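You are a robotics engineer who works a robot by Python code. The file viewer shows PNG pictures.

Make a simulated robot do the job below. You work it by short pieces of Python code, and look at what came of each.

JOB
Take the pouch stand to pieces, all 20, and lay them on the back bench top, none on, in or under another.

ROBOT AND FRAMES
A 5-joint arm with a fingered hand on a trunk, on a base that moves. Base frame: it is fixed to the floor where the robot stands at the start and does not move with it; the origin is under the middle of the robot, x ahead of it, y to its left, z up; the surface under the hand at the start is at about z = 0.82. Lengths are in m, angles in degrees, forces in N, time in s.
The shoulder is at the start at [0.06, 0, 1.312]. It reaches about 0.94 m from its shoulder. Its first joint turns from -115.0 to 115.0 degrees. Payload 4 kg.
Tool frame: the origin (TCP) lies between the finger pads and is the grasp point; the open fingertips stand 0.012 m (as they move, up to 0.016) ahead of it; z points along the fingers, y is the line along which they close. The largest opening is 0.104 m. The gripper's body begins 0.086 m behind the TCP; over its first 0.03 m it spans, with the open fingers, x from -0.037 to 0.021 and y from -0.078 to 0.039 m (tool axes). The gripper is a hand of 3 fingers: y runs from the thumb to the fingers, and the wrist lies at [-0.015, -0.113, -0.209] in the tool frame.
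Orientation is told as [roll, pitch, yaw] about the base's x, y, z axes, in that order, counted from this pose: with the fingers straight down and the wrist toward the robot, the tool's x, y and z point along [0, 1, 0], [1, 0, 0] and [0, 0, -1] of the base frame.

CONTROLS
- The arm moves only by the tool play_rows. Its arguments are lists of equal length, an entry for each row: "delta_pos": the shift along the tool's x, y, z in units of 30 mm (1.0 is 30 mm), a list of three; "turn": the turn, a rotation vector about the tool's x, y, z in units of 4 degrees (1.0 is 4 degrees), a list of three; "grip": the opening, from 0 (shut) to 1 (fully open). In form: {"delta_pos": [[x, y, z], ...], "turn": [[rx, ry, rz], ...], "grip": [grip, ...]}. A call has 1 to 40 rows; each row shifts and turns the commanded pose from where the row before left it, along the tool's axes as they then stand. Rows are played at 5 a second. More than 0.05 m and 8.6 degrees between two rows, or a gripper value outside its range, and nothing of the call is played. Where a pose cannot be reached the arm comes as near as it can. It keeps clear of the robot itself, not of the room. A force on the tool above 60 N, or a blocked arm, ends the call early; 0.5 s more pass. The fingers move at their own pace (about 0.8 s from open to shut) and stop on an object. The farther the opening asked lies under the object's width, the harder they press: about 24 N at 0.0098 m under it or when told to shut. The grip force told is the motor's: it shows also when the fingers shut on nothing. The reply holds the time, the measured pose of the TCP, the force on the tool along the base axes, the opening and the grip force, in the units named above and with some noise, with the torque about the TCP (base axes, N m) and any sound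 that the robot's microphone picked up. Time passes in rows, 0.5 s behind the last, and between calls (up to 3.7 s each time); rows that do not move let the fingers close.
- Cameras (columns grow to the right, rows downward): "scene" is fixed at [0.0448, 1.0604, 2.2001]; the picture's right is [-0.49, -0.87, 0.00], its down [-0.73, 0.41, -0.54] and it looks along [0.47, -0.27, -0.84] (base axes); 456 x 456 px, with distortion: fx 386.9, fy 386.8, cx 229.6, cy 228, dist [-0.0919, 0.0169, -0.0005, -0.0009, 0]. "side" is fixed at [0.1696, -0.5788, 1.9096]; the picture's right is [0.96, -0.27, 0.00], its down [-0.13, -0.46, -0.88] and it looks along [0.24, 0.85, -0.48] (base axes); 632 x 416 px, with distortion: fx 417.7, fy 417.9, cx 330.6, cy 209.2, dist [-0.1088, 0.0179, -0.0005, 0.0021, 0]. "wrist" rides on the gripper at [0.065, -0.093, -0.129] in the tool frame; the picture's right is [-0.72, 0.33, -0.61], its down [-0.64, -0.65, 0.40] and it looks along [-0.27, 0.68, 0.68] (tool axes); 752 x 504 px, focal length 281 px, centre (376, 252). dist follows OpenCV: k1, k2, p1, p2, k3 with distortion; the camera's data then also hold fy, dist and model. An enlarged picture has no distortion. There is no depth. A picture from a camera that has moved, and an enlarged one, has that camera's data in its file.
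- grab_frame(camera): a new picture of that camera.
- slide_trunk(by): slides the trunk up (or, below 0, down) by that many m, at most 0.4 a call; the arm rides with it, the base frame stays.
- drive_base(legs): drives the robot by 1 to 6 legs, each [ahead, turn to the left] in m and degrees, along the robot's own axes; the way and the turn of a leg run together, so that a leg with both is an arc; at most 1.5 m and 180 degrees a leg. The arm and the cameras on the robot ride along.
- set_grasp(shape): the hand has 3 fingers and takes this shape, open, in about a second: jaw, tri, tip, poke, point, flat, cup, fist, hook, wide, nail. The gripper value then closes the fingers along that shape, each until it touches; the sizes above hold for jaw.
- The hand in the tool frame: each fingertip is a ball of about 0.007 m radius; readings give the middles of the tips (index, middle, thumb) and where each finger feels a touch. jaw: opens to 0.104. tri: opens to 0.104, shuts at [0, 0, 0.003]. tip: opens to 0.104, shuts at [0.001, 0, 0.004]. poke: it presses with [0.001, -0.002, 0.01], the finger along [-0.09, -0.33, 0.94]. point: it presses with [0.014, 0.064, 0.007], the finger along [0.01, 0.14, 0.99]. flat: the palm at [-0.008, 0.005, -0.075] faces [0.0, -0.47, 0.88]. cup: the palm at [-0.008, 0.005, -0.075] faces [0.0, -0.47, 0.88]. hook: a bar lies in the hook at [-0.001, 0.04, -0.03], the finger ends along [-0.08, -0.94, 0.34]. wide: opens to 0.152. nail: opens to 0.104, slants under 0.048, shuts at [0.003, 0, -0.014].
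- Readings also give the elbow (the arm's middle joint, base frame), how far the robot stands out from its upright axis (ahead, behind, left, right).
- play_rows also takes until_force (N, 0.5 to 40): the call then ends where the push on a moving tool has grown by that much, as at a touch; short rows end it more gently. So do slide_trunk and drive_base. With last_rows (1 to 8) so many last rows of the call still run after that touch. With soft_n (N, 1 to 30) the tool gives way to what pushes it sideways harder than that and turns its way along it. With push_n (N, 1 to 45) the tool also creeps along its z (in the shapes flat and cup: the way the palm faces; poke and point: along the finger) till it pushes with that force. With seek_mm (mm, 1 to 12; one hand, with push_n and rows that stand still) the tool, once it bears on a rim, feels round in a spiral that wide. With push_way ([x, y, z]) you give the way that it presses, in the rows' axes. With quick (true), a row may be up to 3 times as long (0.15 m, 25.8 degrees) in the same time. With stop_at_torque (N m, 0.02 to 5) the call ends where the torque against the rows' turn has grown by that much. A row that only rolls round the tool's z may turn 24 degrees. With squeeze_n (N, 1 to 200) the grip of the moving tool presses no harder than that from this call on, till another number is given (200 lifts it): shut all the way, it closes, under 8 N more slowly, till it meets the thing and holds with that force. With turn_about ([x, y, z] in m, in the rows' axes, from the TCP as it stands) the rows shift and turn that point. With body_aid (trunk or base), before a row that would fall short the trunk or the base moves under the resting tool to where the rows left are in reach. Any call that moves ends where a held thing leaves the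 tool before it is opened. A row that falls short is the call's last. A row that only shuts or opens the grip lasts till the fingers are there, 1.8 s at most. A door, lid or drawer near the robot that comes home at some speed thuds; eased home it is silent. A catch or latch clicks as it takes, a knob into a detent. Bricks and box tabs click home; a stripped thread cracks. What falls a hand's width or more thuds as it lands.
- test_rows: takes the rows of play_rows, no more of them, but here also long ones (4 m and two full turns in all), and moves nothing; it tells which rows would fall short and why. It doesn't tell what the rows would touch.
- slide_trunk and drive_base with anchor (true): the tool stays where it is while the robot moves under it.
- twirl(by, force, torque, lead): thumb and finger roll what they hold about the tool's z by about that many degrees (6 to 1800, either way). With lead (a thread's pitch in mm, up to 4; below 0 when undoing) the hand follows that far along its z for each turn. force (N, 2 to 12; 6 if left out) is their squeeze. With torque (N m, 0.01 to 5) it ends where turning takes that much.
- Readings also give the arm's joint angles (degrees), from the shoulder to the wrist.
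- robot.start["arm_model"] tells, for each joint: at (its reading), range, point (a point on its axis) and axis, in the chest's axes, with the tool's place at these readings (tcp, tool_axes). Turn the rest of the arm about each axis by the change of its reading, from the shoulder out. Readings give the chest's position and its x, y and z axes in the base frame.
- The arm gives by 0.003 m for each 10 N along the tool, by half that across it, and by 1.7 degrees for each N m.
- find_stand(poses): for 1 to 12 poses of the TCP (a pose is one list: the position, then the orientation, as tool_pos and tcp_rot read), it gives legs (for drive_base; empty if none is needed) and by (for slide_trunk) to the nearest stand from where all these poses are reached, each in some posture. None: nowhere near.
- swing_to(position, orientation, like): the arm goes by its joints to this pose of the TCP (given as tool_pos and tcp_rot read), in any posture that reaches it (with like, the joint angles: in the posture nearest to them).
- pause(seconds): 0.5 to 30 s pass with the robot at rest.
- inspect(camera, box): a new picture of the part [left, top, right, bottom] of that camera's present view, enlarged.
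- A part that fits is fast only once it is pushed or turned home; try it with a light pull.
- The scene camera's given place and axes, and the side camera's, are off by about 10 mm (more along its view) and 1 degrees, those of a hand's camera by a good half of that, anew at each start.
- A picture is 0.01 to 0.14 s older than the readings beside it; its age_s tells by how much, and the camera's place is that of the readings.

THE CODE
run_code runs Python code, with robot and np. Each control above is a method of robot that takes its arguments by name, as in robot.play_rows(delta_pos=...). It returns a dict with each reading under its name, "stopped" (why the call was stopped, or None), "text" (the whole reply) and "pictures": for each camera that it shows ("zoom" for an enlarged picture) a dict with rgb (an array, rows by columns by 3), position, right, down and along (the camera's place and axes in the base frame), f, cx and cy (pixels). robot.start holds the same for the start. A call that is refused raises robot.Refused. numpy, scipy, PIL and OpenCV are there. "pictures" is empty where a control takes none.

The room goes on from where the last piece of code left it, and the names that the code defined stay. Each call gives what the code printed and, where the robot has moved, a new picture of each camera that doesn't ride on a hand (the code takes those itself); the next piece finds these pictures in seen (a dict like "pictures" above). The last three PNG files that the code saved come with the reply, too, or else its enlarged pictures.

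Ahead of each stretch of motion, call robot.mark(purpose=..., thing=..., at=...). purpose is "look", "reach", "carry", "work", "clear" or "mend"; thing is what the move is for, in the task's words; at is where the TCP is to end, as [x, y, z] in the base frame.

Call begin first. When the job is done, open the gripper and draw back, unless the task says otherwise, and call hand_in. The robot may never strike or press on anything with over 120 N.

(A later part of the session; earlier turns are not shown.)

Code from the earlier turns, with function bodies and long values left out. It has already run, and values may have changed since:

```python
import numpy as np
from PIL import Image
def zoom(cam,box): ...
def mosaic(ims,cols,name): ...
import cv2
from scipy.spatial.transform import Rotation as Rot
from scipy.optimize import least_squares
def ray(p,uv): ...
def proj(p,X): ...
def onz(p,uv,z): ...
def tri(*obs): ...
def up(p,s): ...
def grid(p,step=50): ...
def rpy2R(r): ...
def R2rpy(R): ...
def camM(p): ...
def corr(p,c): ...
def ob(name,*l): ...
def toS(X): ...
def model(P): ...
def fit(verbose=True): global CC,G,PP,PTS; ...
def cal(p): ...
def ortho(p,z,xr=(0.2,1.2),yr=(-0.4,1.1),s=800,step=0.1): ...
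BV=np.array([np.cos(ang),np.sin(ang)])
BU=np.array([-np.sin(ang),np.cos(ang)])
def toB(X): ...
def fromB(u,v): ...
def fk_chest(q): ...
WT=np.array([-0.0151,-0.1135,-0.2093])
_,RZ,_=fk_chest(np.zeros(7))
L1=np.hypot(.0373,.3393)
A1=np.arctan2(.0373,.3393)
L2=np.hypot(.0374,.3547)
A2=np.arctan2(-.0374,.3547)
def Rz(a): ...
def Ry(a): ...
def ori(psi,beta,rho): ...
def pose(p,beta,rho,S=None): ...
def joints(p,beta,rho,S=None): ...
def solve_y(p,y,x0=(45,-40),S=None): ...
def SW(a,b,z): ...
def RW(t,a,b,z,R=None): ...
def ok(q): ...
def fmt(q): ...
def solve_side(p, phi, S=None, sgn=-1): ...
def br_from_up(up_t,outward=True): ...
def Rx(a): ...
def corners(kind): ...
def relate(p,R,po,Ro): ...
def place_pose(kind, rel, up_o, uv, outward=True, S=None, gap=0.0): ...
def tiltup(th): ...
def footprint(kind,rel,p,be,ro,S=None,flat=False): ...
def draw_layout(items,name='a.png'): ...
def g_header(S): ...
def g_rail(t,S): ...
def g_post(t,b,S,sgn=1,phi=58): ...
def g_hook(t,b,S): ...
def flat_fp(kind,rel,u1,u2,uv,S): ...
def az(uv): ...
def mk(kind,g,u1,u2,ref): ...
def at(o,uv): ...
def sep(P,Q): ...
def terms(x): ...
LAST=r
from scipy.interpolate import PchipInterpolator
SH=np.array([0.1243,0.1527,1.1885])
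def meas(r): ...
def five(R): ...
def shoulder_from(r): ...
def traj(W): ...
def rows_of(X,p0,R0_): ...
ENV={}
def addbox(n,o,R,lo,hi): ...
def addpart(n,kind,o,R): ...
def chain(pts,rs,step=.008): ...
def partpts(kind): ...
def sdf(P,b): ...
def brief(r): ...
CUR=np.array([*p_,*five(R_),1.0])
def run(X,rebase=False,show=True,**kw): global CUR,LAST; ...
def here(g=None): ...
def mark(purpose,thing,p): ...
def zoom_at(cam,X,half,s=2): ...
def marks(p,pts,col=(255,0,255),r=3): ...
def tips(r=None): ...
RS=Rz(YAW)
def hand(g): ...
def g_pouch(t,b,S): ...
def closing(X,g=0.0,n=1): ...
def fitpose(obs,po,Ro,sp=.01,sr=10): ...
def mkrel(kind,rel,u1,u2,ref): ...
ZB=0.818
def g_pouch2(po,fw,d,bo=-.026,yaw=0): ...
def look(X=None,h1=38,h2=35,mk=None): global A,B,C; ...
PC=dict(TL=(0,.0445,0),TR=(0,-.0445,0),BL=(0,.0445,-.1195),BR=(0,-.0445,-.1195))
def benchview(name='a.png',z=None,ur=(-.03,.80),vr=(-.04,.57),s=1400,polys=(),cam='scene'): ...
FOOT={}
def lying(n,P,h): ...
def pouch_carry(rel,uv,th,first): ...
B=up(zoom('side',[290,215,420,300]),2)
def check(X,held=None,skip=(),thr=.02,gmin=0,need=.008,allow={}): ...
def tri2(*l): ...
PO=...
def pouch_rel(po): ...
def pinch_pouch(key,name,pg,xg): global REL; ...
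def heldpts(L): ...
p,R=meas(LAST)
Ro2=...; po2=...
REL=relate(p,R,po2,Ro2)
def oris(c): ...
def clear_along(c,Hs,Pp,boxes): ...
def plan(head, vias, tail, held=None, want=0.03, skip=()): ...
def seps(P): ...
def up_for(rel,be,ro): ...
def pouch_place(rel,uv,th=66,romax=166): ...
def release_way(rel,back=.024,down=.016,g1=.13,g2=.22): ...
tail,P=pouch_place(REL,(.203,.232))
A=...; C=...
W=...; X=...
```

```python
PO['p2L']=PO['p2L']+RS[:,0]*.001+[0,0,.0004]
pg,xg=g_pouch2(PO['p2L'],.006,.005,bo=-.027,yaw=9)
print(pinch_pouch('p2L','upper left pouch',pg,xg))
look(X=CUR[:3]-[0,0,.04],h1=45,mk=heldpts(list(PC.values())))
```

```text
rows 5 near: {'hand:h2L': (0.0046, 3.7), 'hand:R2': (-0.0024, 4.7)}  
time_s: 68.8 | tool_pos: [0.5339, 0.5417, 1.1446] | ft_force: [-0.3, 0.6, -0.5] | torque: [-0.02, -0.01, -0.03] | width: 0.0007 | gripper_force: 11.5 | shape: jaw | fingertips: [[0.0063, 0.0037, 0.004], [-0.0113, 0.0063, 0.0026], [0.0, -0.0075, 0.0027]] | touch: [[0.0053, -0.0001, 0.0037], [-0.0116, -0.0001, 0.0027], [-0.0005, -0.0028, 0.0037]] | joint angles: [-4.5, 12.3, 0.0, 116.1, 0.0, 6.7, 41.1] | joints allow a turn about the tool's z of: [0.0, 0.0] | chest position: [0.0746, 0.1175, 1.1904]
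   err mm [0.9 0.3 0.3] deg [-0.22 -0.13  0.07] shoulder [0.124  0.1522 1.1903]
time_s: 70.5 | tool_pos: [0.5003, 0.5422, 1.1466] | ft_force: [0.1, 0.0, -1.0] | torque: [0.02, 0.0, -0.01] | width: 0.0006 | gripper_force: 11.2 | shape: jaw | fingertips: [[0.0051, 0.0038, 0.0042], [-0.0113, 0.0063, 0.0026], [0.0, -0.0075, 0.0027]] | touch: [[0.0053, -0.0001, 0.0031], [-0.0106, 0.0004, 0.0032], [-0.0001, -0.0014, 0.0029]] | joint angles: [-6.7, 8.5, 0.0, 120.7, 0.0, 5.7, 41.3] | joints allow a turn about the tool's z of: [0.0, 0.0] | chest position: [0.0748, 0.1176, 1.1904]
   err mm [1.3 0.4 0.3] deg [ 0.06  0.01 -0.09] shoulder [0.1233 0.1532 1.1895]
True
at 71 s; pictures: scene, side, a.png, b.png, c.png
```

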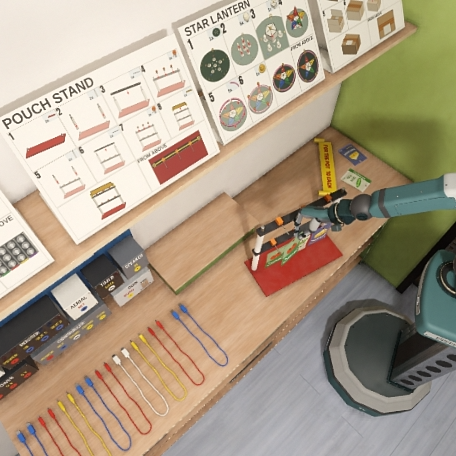

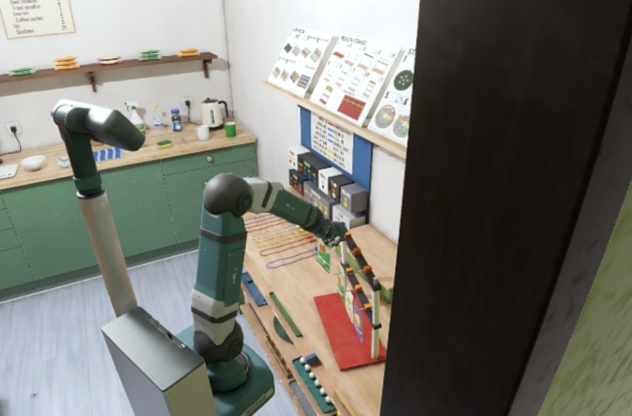

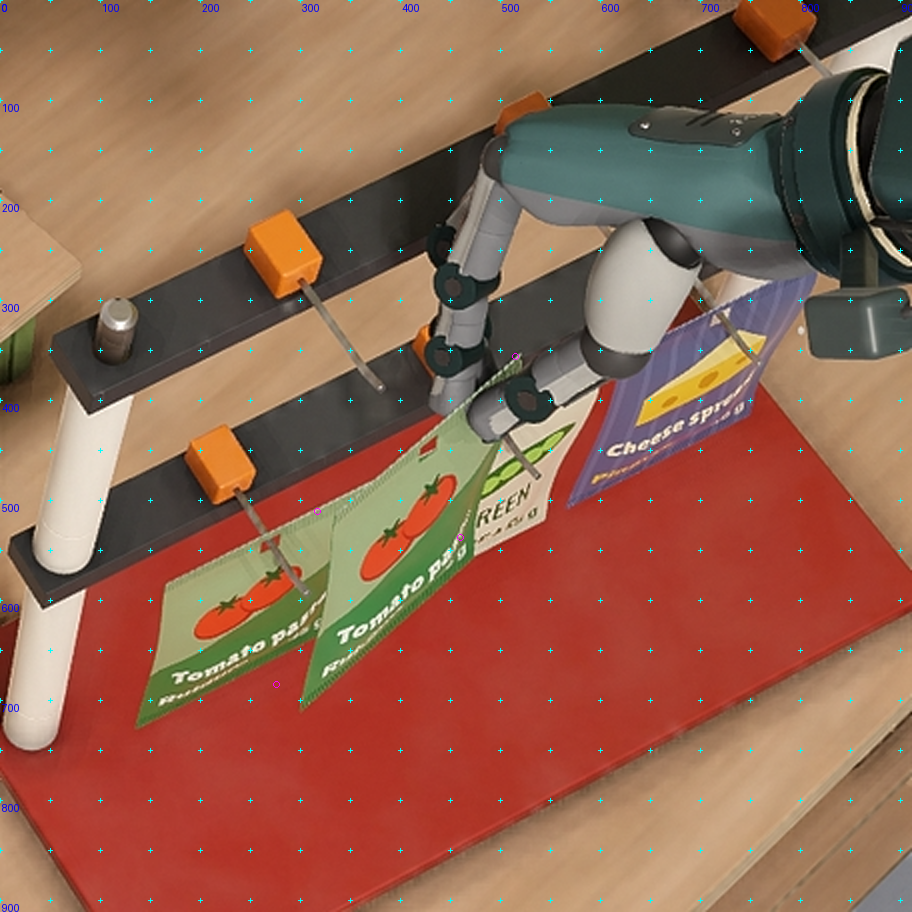

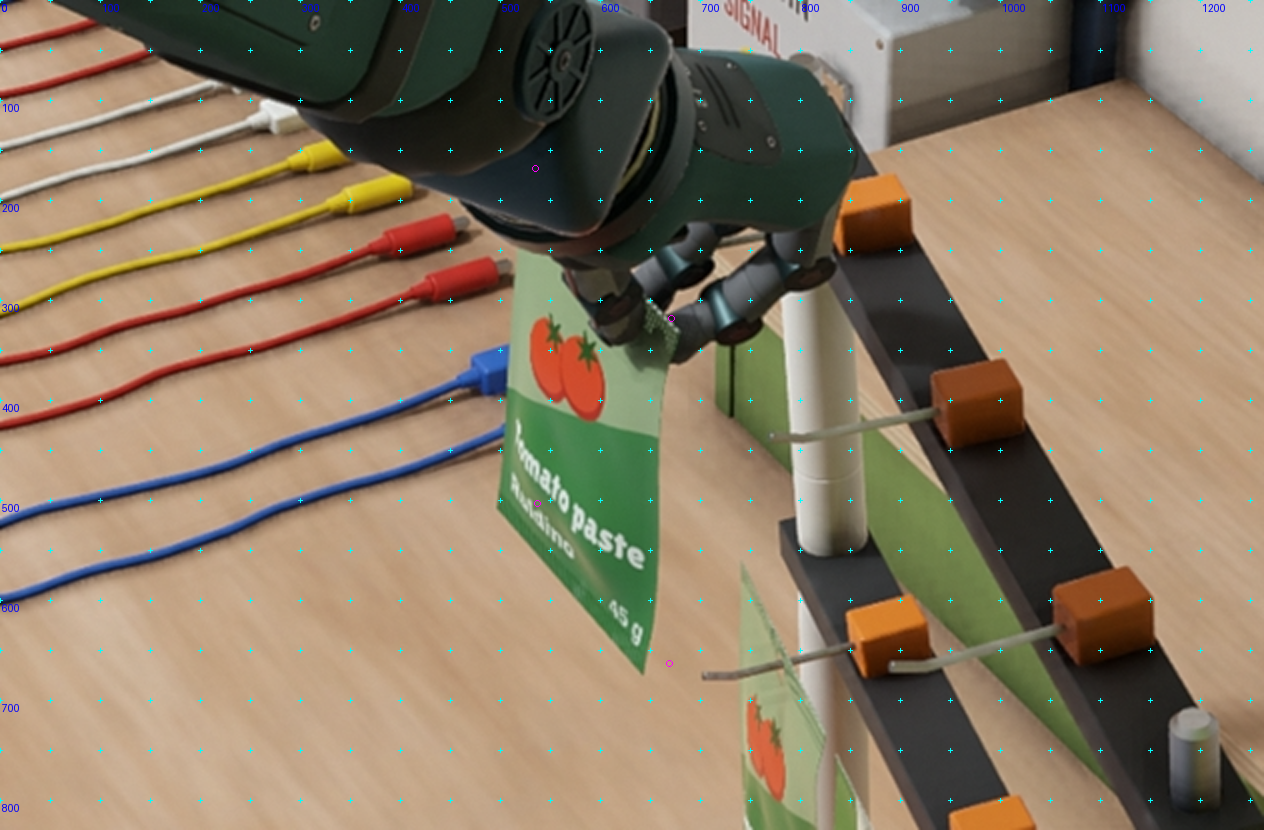

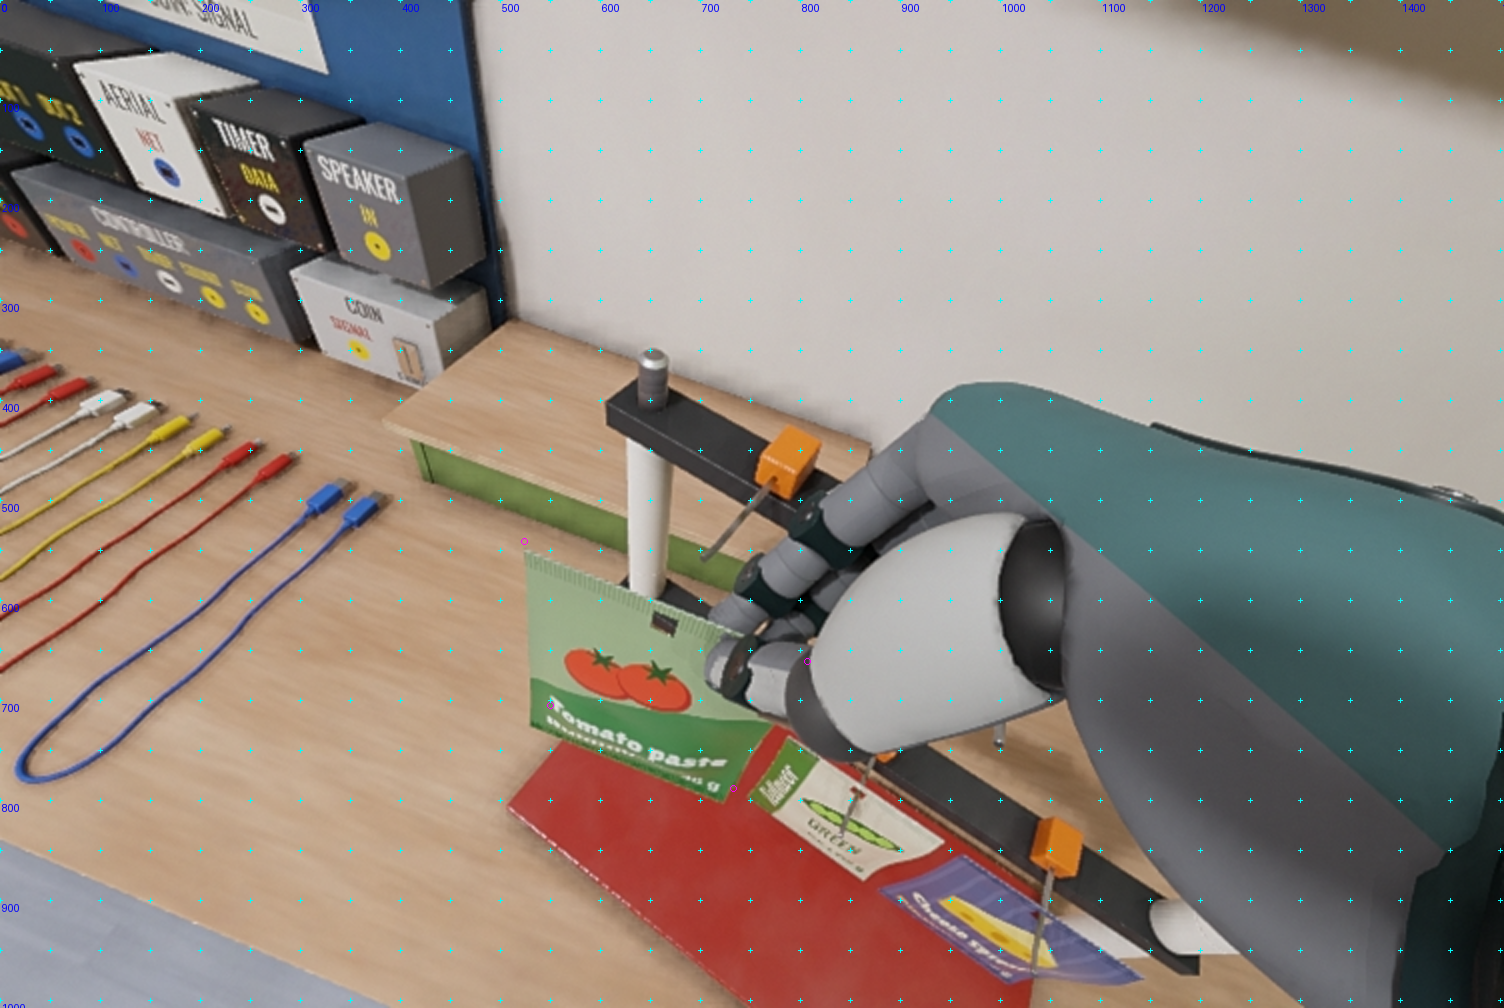

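```python
def fit_held(obs,sr=30,sp=.01):
    global REL
    p,R=meas(LAST);po2,Ro2=fitpose(obs,p+R@REL[0],R@REL[1],sr=sr,sp=sp);REL=relate(p,R,po2,Ro2);print(REL[0],REL[1].round(2).tolist())
def pc(**k): return [(PC[n],im,uv) for n,l in k.items() for im,uv in zip(l[::2],l[1::2])]
fit_held(pc(TL=(A,(337,515),C,(524,549)),TR=(A,(521,353),B,(680,328)),BL=(A,(299,712),B,(498,508),C,(531,724)),BR=(A,(474,565),B,(644,674),C,(724,803))))
for uv in ((.39,.45),(.41,.445)): tail,P=pouch_place(REL,uv)
tail,P=pouch_place(REL,(.40,.448))
W=plan([here()],[(np.array([.47,.45,1.19]),38,48,0,.25),(np.array([.50,.20,1.16]),28,75,0,.3),(np.array([.72,.12,1.03]),24,130,0,.3)],tail,('pouch',REL))
X=traj(W)
if check(X,('pouch',REL),thr=.035,allow={'part:bench':-.005}):
    mark('carry','upper left pouch to the bench top',tail[-1][0]);r=run(X)
    A=zoom_at('scene',CUR[:3],38);C=up(robot.grab_frame(camera='wrist')['pictures']['wrist'],2)
    Image.fromarray(marks(A,heldpts(list(PC.values())))['rgb']).save('a.png');Image.fromarray(marks(C,heldpts(list(PC.values())))['rgb']).save('c.png')
```

```text
shift mm [-1.3 -3.2 -0.3] turn [1.6 4.2 3.3] res mm [-0.6 -0.7  0.1  1.2 -0.5  0.3 -0.5  0.4 -0.1 -0.9  0.3 -0.6 -0.2  2.  -1.1 -2.9 -0.1 -0.6 -0.3  1. ]
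[ 0.0235 -0.0018  0.0071] [[0.02, 0.9, 0.43], [1.0, -0.06, 0.07], [0.08, 0.43, -0.9]]
place [0.8699 0.1922 0.8681] 28 160 up [-0.91 -0.    0.41] [[0.316, 0.415], [0.393, 0.368], [0.455, 0.471], [0.379, 0.518]] {'H': 0.036, 'p2R': 0.197, 'p2M': 0.152}
place [0.8609 0.2092 0.8681] 28 160 up [-0.91 -0.    0.41] [[0.335, 0.412], [0.411, 0.363], [0.476, 0.464], [0.4, 0.513]] {'H': 0.047, 'p2R': 0.216, 'p2M': 0.159}
place [0.8659 0.2008 0.8681] 28 160 up [-0.91 -0.    0.41] [[0.326, 0.414], [0.402, 0.366], [0.466, 0.468], [0.39, 0.516]] {'H': 0.042, 'p2R': 0.206, 'p2M': 0.156}
vias [([0.452, 0.425, 1.204], 31, 46), ([0.545, 0.168, 1.133], 18, 69), ([0.742, 0.164, 1.016], 22, 116)]
rows 28 near: {'hand:R2': (0.0202, 0.0), 'hand:h2L': (0.01, 0.0), 'part:h2L': (0.0205, 0.0), 'hand:h2M': (0.0274, 1.7), 'part:h2M': (0.0316, 1.7), 'part:h2R': (0.0251, 7.3), 'part:R2': (0.0269, 9.7), 'part:T2R': (0.0291, 13.7), 'part:wall': (0.0203, 26.0), 'part:bench': (-0.003, 28.0), 'hand:bench': (0.011, 28.0), 'hand:H': (0.0215, 28.0)}  
time_s: 76.6 | tool_pos: [0.8669, 0.2017, 0.8687] | ft_force: [-0.1, -0.3, -0.4] | torque: [0.0, 0.01, -0.01] | width: 0.0008 | gripper_force: 11.3 | shape: jaw | fingertips: [[0.0053, 0.0041, 0.0042], [-0.0118, 0.0056, 0.0039], [0.0, -0.0075, 0.0027]] | touch: [[0.0065, 0.0006, 0.0047], [-0.0128, 0.0, 0.0027], [0.0005, -0.0018, 0.002]] | joint angles: [31.6, 67.2, 0.0, 68.4, 0.0, 16.6, 160.3] | joints allow a turn about the tool's z of: [0.0, 0.0] | chest position: [0.0748, 0.1175, 1.1905]
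   err mm [1.  0.9 0.6] deg [-0.05  0.04  0.2 ] shoulder [0.1226 0.1529 1.1892]
at 77 s; pictures: scene, side, a.png, c.png
```

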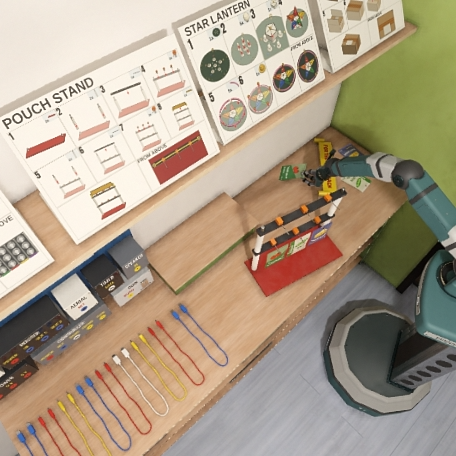

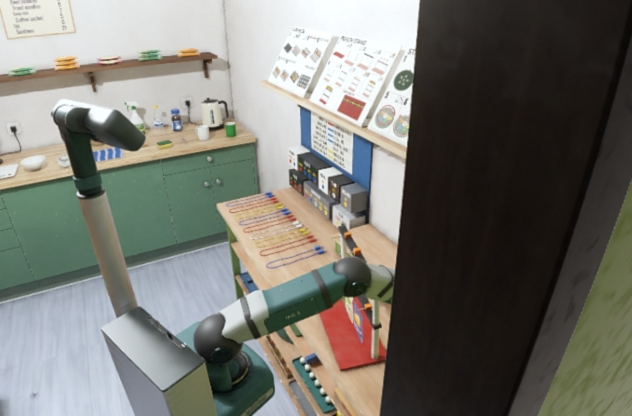

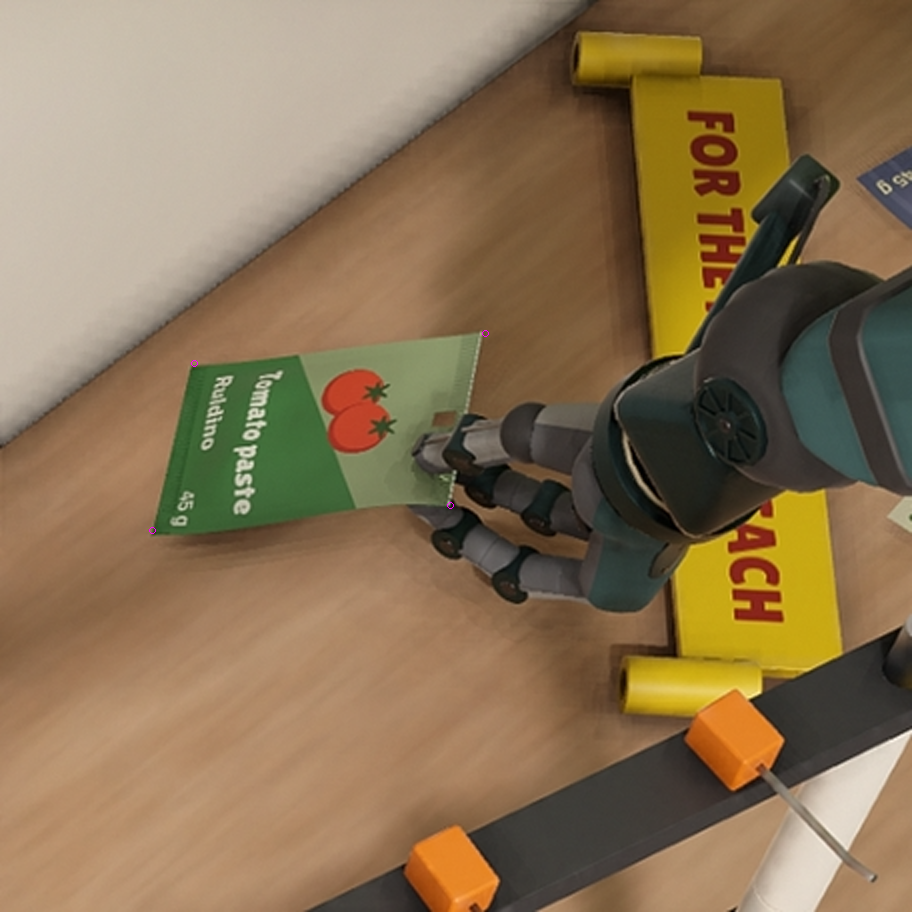

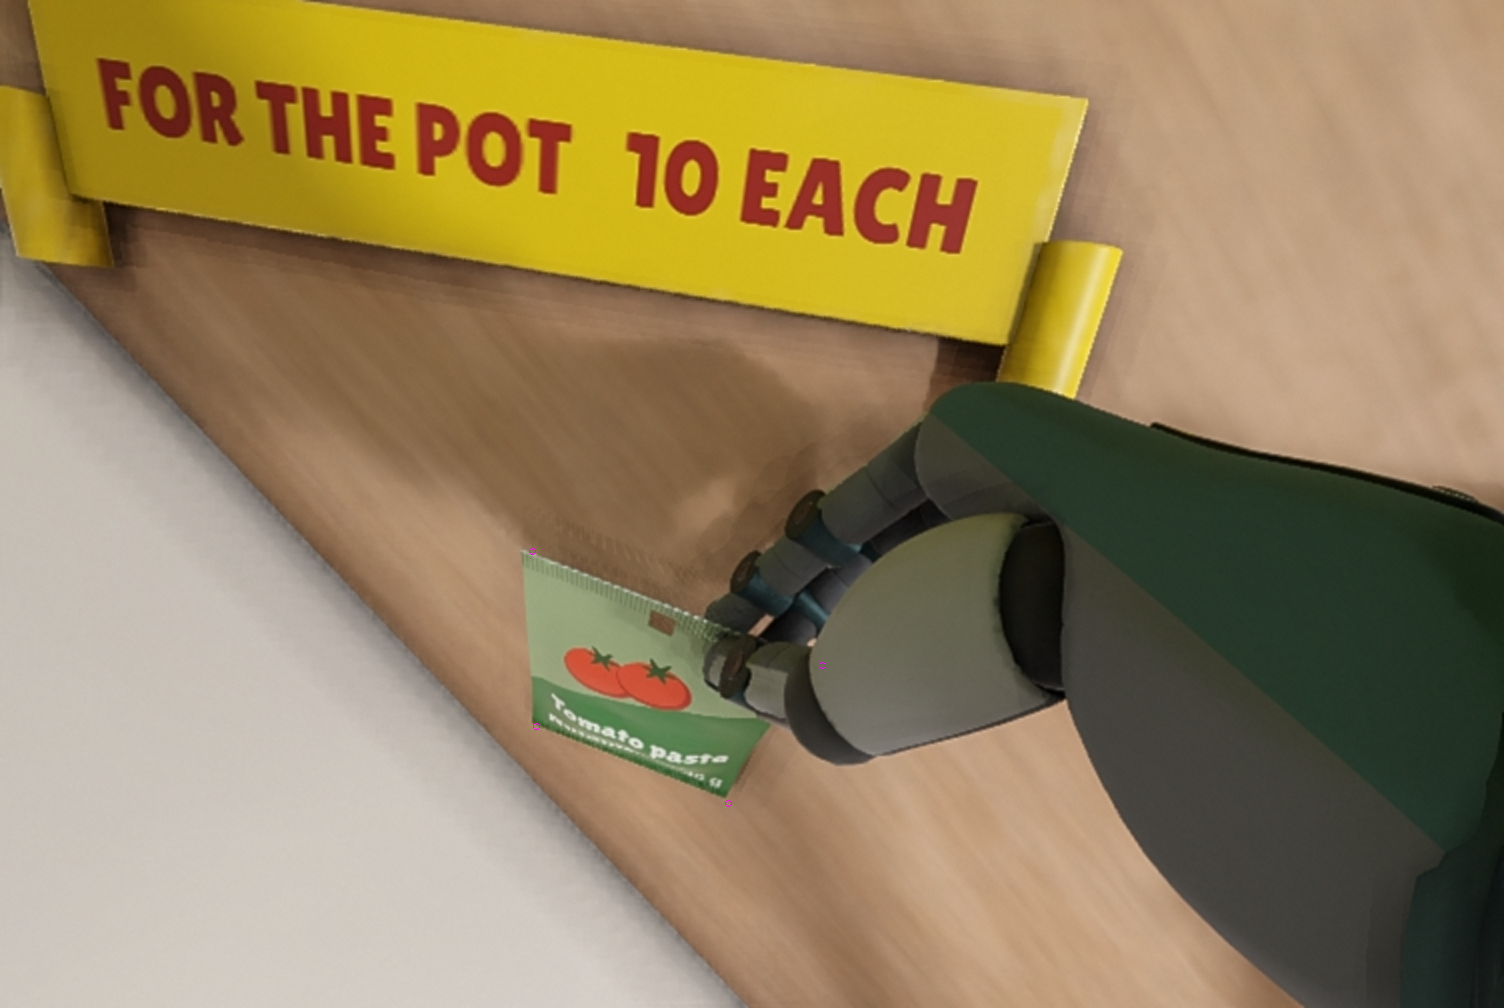

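```python
W=release_way(REL,back=.021,down=.011);W[3]=(W[3][0]+[0,0,.012],*W[3][1:]);W.append((W[3][0]+[-.06,-.04,.06],W[3][1]+3,W[3][2]-30,.6,.22))
X=traj(W)
if check(X,allow={'hand:bench':.003,'hand:H':.005}):
    mark('clear','upper left pouch',X[-1,:3]);r=run(X);lying('p2L',P,.014)
    mark('reach','upper right hook',RW(2,0,-.1,.012));r=robot.set_grasp(shape='tip');LAST=r;CUR[5]=1;print(r['text'])
    A=up(zoom('scene',[250,180,350,280]),2);B=up(zoom('side',[310,215,415,300]),2);C=zoom_at('scene',CUR[:3]+[0,0,.04],40)
    Image.fromarray(grid(A)).save('a.png');Image.fromarray(grid(B)).save('b.png');Image.fromarray(grid(marks(C,tips()))).save('c.png')
```

```text
rows 12 near: {'hand:bench': (0.0072, 3.0), 'hand:H': (-0.0105, 5.0)}  TOO NEAR {'hand:H': (-0.0105, 5.0)}
at 77 s; pictures: none, as the robot has not moved
```

```python
zt=-(.684*BU+.729*BV);zt=np.r_[zt/np.linalg.norm(zt),0];xa=np.array([0,0,-1.]);Rh_=np.stack([xa,np.cross(zt,xa),zt],1)
addpart('H','header',np.r_[fromB(.212,.351),ZB+.0115]-zt*.0845,Rh_)
W=release_way(REL,back=.019,down=.008);W[3]=(W[3][0]+[0,0,.015],*W[3][1:]);W.append((W[3][0]+[-.06,-.04,.06],W[3][1]+3,W[3][2]-30,.6,.22))
X=traj(W)
if check(X,allow={'hand:bench':.003,'hand:H':.004}):
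    mark('clear','upper left pouch',X[-1,:3]);r=run(X);lying('p2L',P,.014)
    mark('reach','upper right hook',RW(2,0,-.1,.012));r=robot.set_grasp(shape='tip');LAST=r;CUR[5]=1;print(r['text'])
    A=up(zoom('scene',[250,180,350,280]),2);B=up(zoom('side',[310,215,415,300]),2);C=zoom_at('scene',CUR[:3]+[0,0,.04],40)
    Image.fromarray(grid(A)).save('a.png');Image.fromarray(grid(B)).save('b.png');Image.fromarray(grid(marks(C,tips()))).save('c.png')
```

```text
rows 12 near: {'hand:bench': (0.008, 2.0), 'hand:H': (0.0082, 4.0)}  
time_s: 79.5 | tool_pos: [0.7791, 0.1344, 0.9745] | ft_force: [0.8, -0.4, -0.1] | torque: [0.01, -0.03, 0.04] | width: 0.061 | gripper_force: 0.1 | shape: jaw | fingertips: [[0.0059, 0.0375, 0.0025], [-0.0107, 0.0383, 0.0044], [-0.0005, -0.0393, 0.0026]] | joint angles: [40.3, 46.2, 0.0, 85.3, 0.0, 28.5, 90.5] | joints allow a turn about the tool's z of: [10.0, -10.0] | chest position: [0.0748, 0.1175, 1.1904]
   err mm [0.6 1.4 1.4] deg [ 0.   -0.26 -0.13] shoulder [0.1221 0.1538 1.1895]
time_s: 80.4
tool_pos: [0.7792, 0.1344, 0.9742]
tcp_rot: [24.3, 34.7, -80.9]
ft_force: [1.4, 0.5, 0.3]
torque: [-0.02, -0.01, -0.02]
width: 0.1035
gripper_force: 0.1
shape: tip
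fingertips: [[-0.0004, 0.058, 0.0021], [-0.0088, -0.0037, -0.0447], [0.0009, -0.0587, 0.0018]]
joint angles: [40.3, 46.3, 0.0, 85.2, 0.0, 28.7, 90.6]
elbow: [0.3928, 0.1324, 1.3982]
trunk travel left (down, up): [-0.7, 0.29]
robot x, y, heading: [0.0785, 0.1162, 35.9]
stands out: [0.618, 0.286, 0.326, 0.462]
chest position: [0.0748, 0.1174, 1.1905]
chest axes: [[0.8136, 0.5815, 0.0], [-0.5815, 0.8136, 0.0001], [0.0001, 0.0, 1.0]]
at 80 s; pictures: scene, side, a.png, b.png, c.png
```

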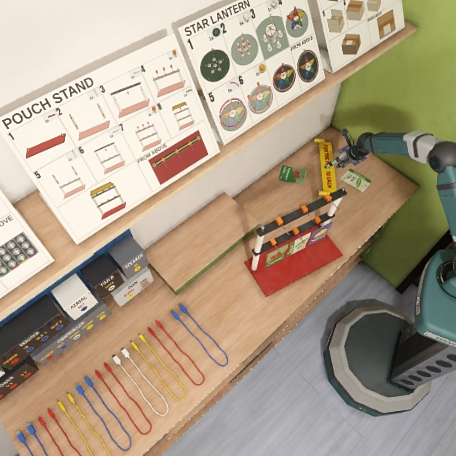

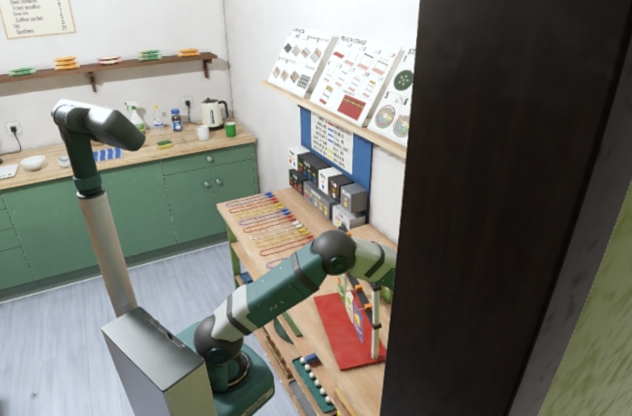

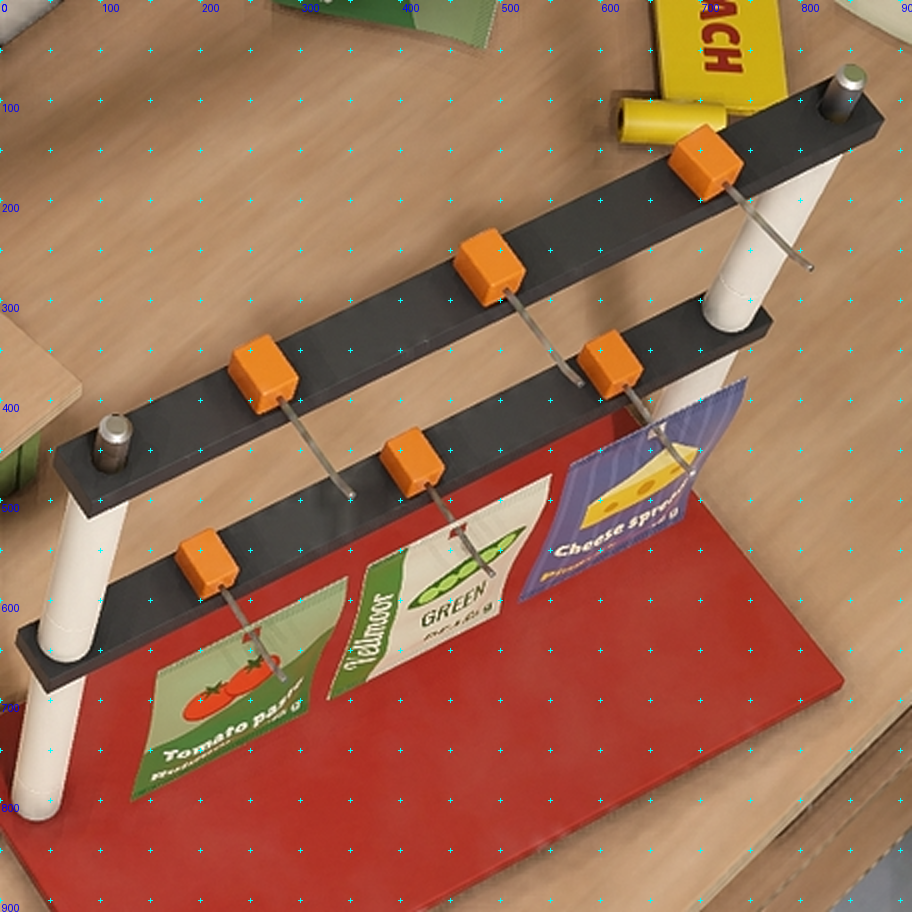

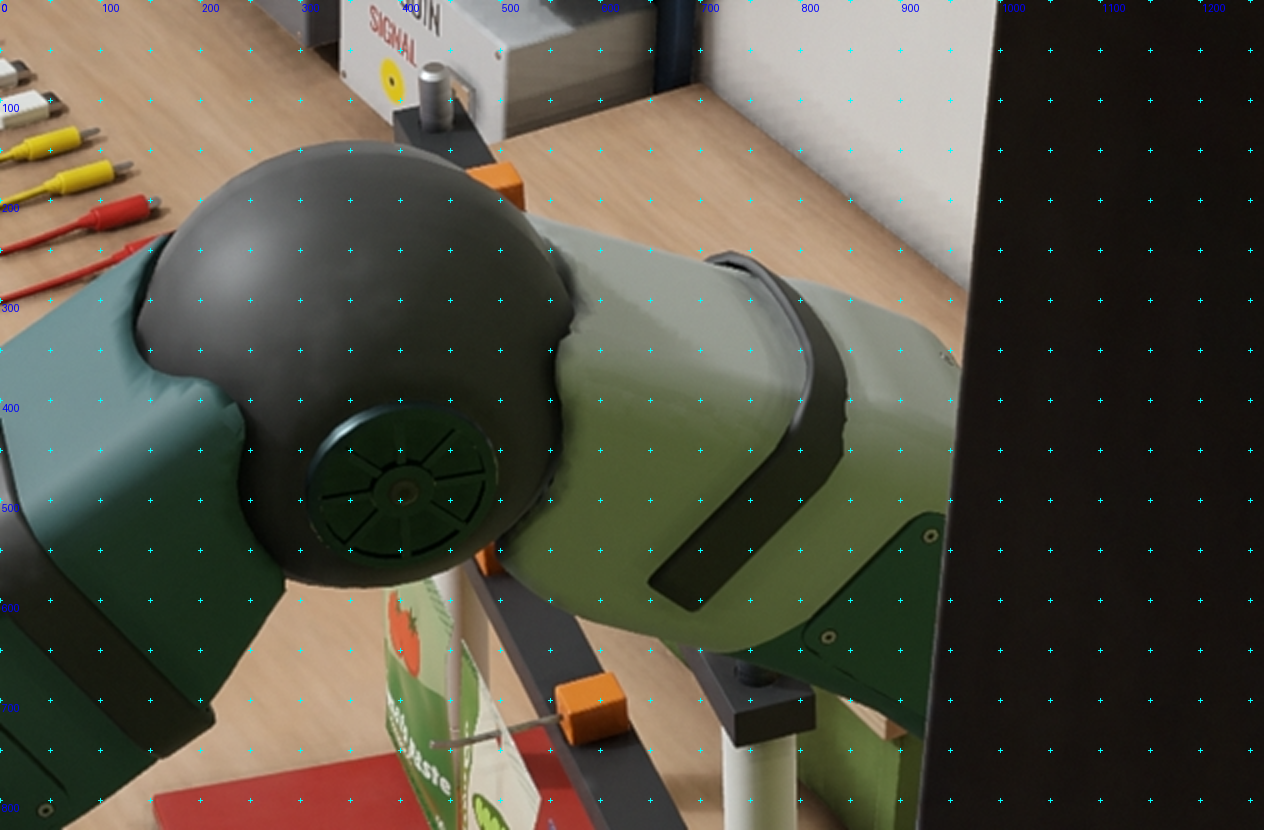

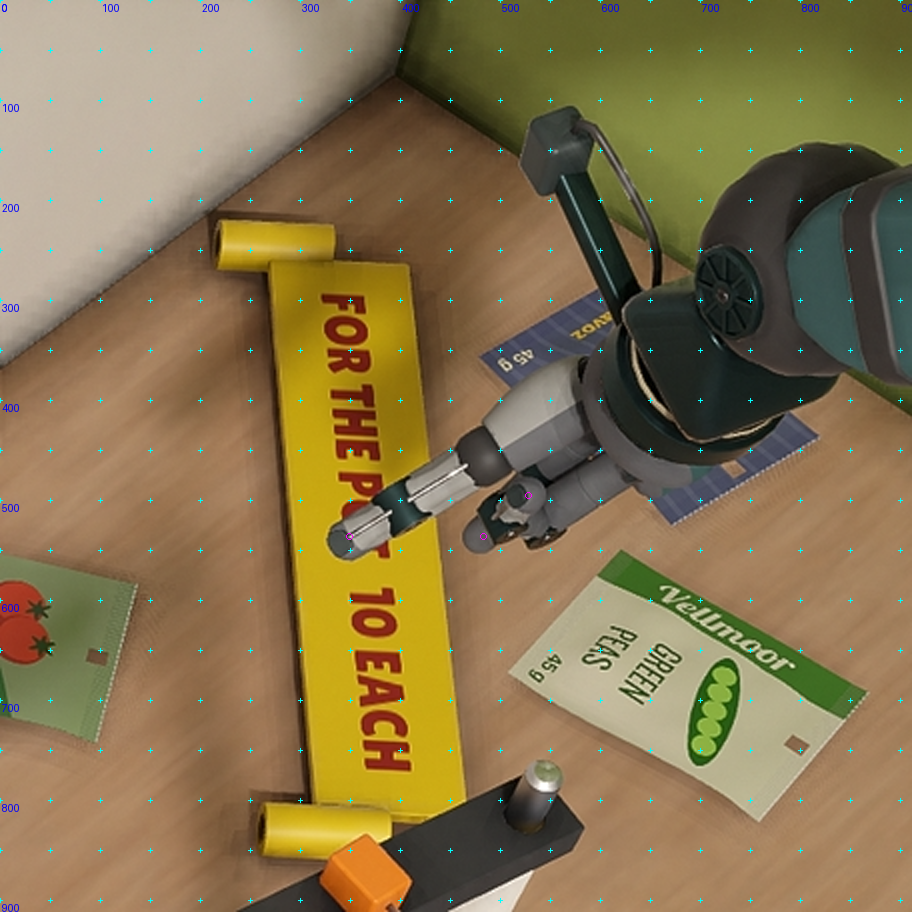

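```python
SHAPE='tip'
def hand(g):
    h=g*.052;L=lambda c,o:c+(o-c)*g
    if SHAPE=='jaw':
        o=chain([(.006,h+.007,.004),(.007,L(.016,.054),-.008),(.009,L(.026,.046),-.032),(.009,.012,-.072)],[.007,.009,.01,.011])
        o+=chain([(-.011,h+.007,.004),(-.011,L(.021,.066),-.007),(-.011,L(.044,.066),L(-.026,-.038)),(-.011,.028,-.068)],[.007,.009,.01,.011])
    else:
        o=chain([(0,h+.007,.0035),(.002,L(.016,.054),-.008),(.005,L(.026,.046),-.032),(.009,.012,-.072)],[.007,.009,.01,.011])
        o+=chain([(-.009,-.004,-.045),(-.01,.006,-.033),(-.011,.03,-.026),(-.011,.028,-.068)],[.007,.009,.01,.011])
    o+=chain([(0,-h-.008,.003),(.003,L(-.014,-.053),-.015),(.005,L(-.022,-.043),-.047),(.008,-.032,-.085)],[.007,.009,.012,.015])
    o+=chain([(-.006,.012,-.078),(-.008,-.04,-.115),(-.015,-.071,-.153),WT],[.022,.031,.043,.052])+chain([(.068,-.097,-.135),(.02,-.085,-.165)],[.026,.012])
    return np.array(o)
pinL=tri2(A,(115,425),B,(433,70));pinR=onz(cal(A),(852,74),pinL[2]);print(toS(pinR))
HK={}
def hook_from(root,tip,tl=-5.5):
    d=root-tip;Rk=Rz(np.degrees(np.arctan2(d[1],d[0])))@Ry(tl);return root+Rk@[.0122,0,-.0085],Rk
for n,ro_,ti in (('h2L',(280,400),(352,496)),('h2M',(507,291),(581,384)),('h2R',(726,185),(811,268))):
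    a,b=onz(cal(A),ro_,1.1470),onz(cal(A),ti,1.1432);HK[n]=hook_from(a,b);addpart(n,'hook',*HK[n]);print(n,toS(HK[n][0]),np.degrees(np.arctan2(HK[n][1][1,0],HK[n][1][0,0])),np.linalg.norm(a-b))
def g_hook2(n,phi,hz=.0105):
    po,Rk=HK[n];c=po+Rk@[0,0,hz];x=solve_side(c,phi,None,-1);R,_=pose(c,*x);p=c-R[:,2]*.0035;return p,solve_side(p,phi,None,-1)
for n,phi in (('h2R',60),('h2R',66),('h2M',60),('h2L',55)):
    p,x=g_hook2(n,phi);R,_=pose(p,*x);print(n,phi,x.round(),'yaw',np.degrees(np.arctan2(R[1,1],R[0,1])).round(),fmt(joints(p,*x)[0]),end=' ');check(np.array([[*p,*x,.33]]),need=0)
pg,xg=g_hook2('h2R',62);Rg,_=pose(pg,*xg);pre=pg-Rg[:,2]*.018+[0,0,.014]
W=plan([here()],[(np.array([.64,.12,1.11]),25,30,.6,.3),(np.array([.56,.25,1.21]),45,-35,.4,.3)],[(pre+[-.005,-.008,.018],xg[0]-3,xg[1]+4,.36,.25),(pre,*xg,.34,.1)])
X=traj(W)
if check(X,thr=.03):
    mark('reach','upper right hook',pg);r=run(X)
    hc=lambda n:[HK[n][0]+HK[n][1]@[a,b,.016] for a in(-.012,.012) for b in(-.008,.008)]+[HK[n][0]+HK[n][1]@[-.0595,0,.0098]]
    look(h1=38,mk=hc('h2R')+list(tips()))
```

```text
[-0.025   0.1646  1.1635] [0.0005, 0.0005]
[-0.0246 -0.1646  1.1635]
h2L [-0.0229  0.1003  1.1397] 1.7975923941410692 0.045331816756870494
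h2M [-0.023   0.0001  1.1397] 1.804756163177231 0.0455522575092967
h2R [-0.0229 -0.0994  1.1397] 8.228081079566286 0.04533206725585703
h2R 60 [ 66. -71.] yaw 78.0 [  6   1 141 -29 -71] rows 0 near: {'hand:R2': (0.0029, 0.0), 'hand:h2R': (0.0064, 0.0)}  
h2R 66 [ 71. -75.] yaw 80.0 [  6   3 144 -38 -75] rows 0 near: {'hand:R2': (0.003, 0.0), 'hand:h2R': (0.0067, 0.0)}  
h2M 60 [ 66. -71.] yaw 87.0 [ -3   9 132 -27 -71] rows 0 near: {'hand:R2': (0.0033, 0.0), 'hand:h2M': (0.009, 0.0)}  
h2L 55 [ 63. -67.] yaw 93.0 [-10  17 117 -17 -67] rows 0 near: {'hand:R2': (0.0034, 0.0), 'hand:h2L': (0.0092, 0.0)}  
vias [([0.666, 0.214, 1.091], 38, 20), ([0.553, 0.33, 1.204], 59, -54)]
rows 29 near: {'hand:T2R': (0.0234, 21.3), 'hand:h2R': (0.017, 29.0), 'hand:R2': (0.0267, 29.0)}  
time_s: 86.8 | tool_pos: [0.5546, 0.3716, 1.1752] | ft_force: [0.6, -0.9, 0.2] | torque: [0.0, 0.0, -0.04] | width: 0.0357 | gripper_force: 0.1 | shape: tip | fingertips: [[-0.0005, 0.0246, 0.0042], [-0.0092, -0.0035, -0.0466], [0.0004, -0.0249, 0.0031]] | joint angles: [5.1, -3.7, 0.0, 143.3, 0.0, -27.9, -72.3] | joints allow a turn about the tool's z of: [0.0, 0.0] | chest position: [0.0745, 0.1174, 1.1905]
   err mm [0.5 0.1 0.9] deg [ 0.14 -0.33 -0.16] shoulder [0.1232 0.152  1.1903]
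at 87 s; pictures: scene, side, a.png, b.png, c.png
```

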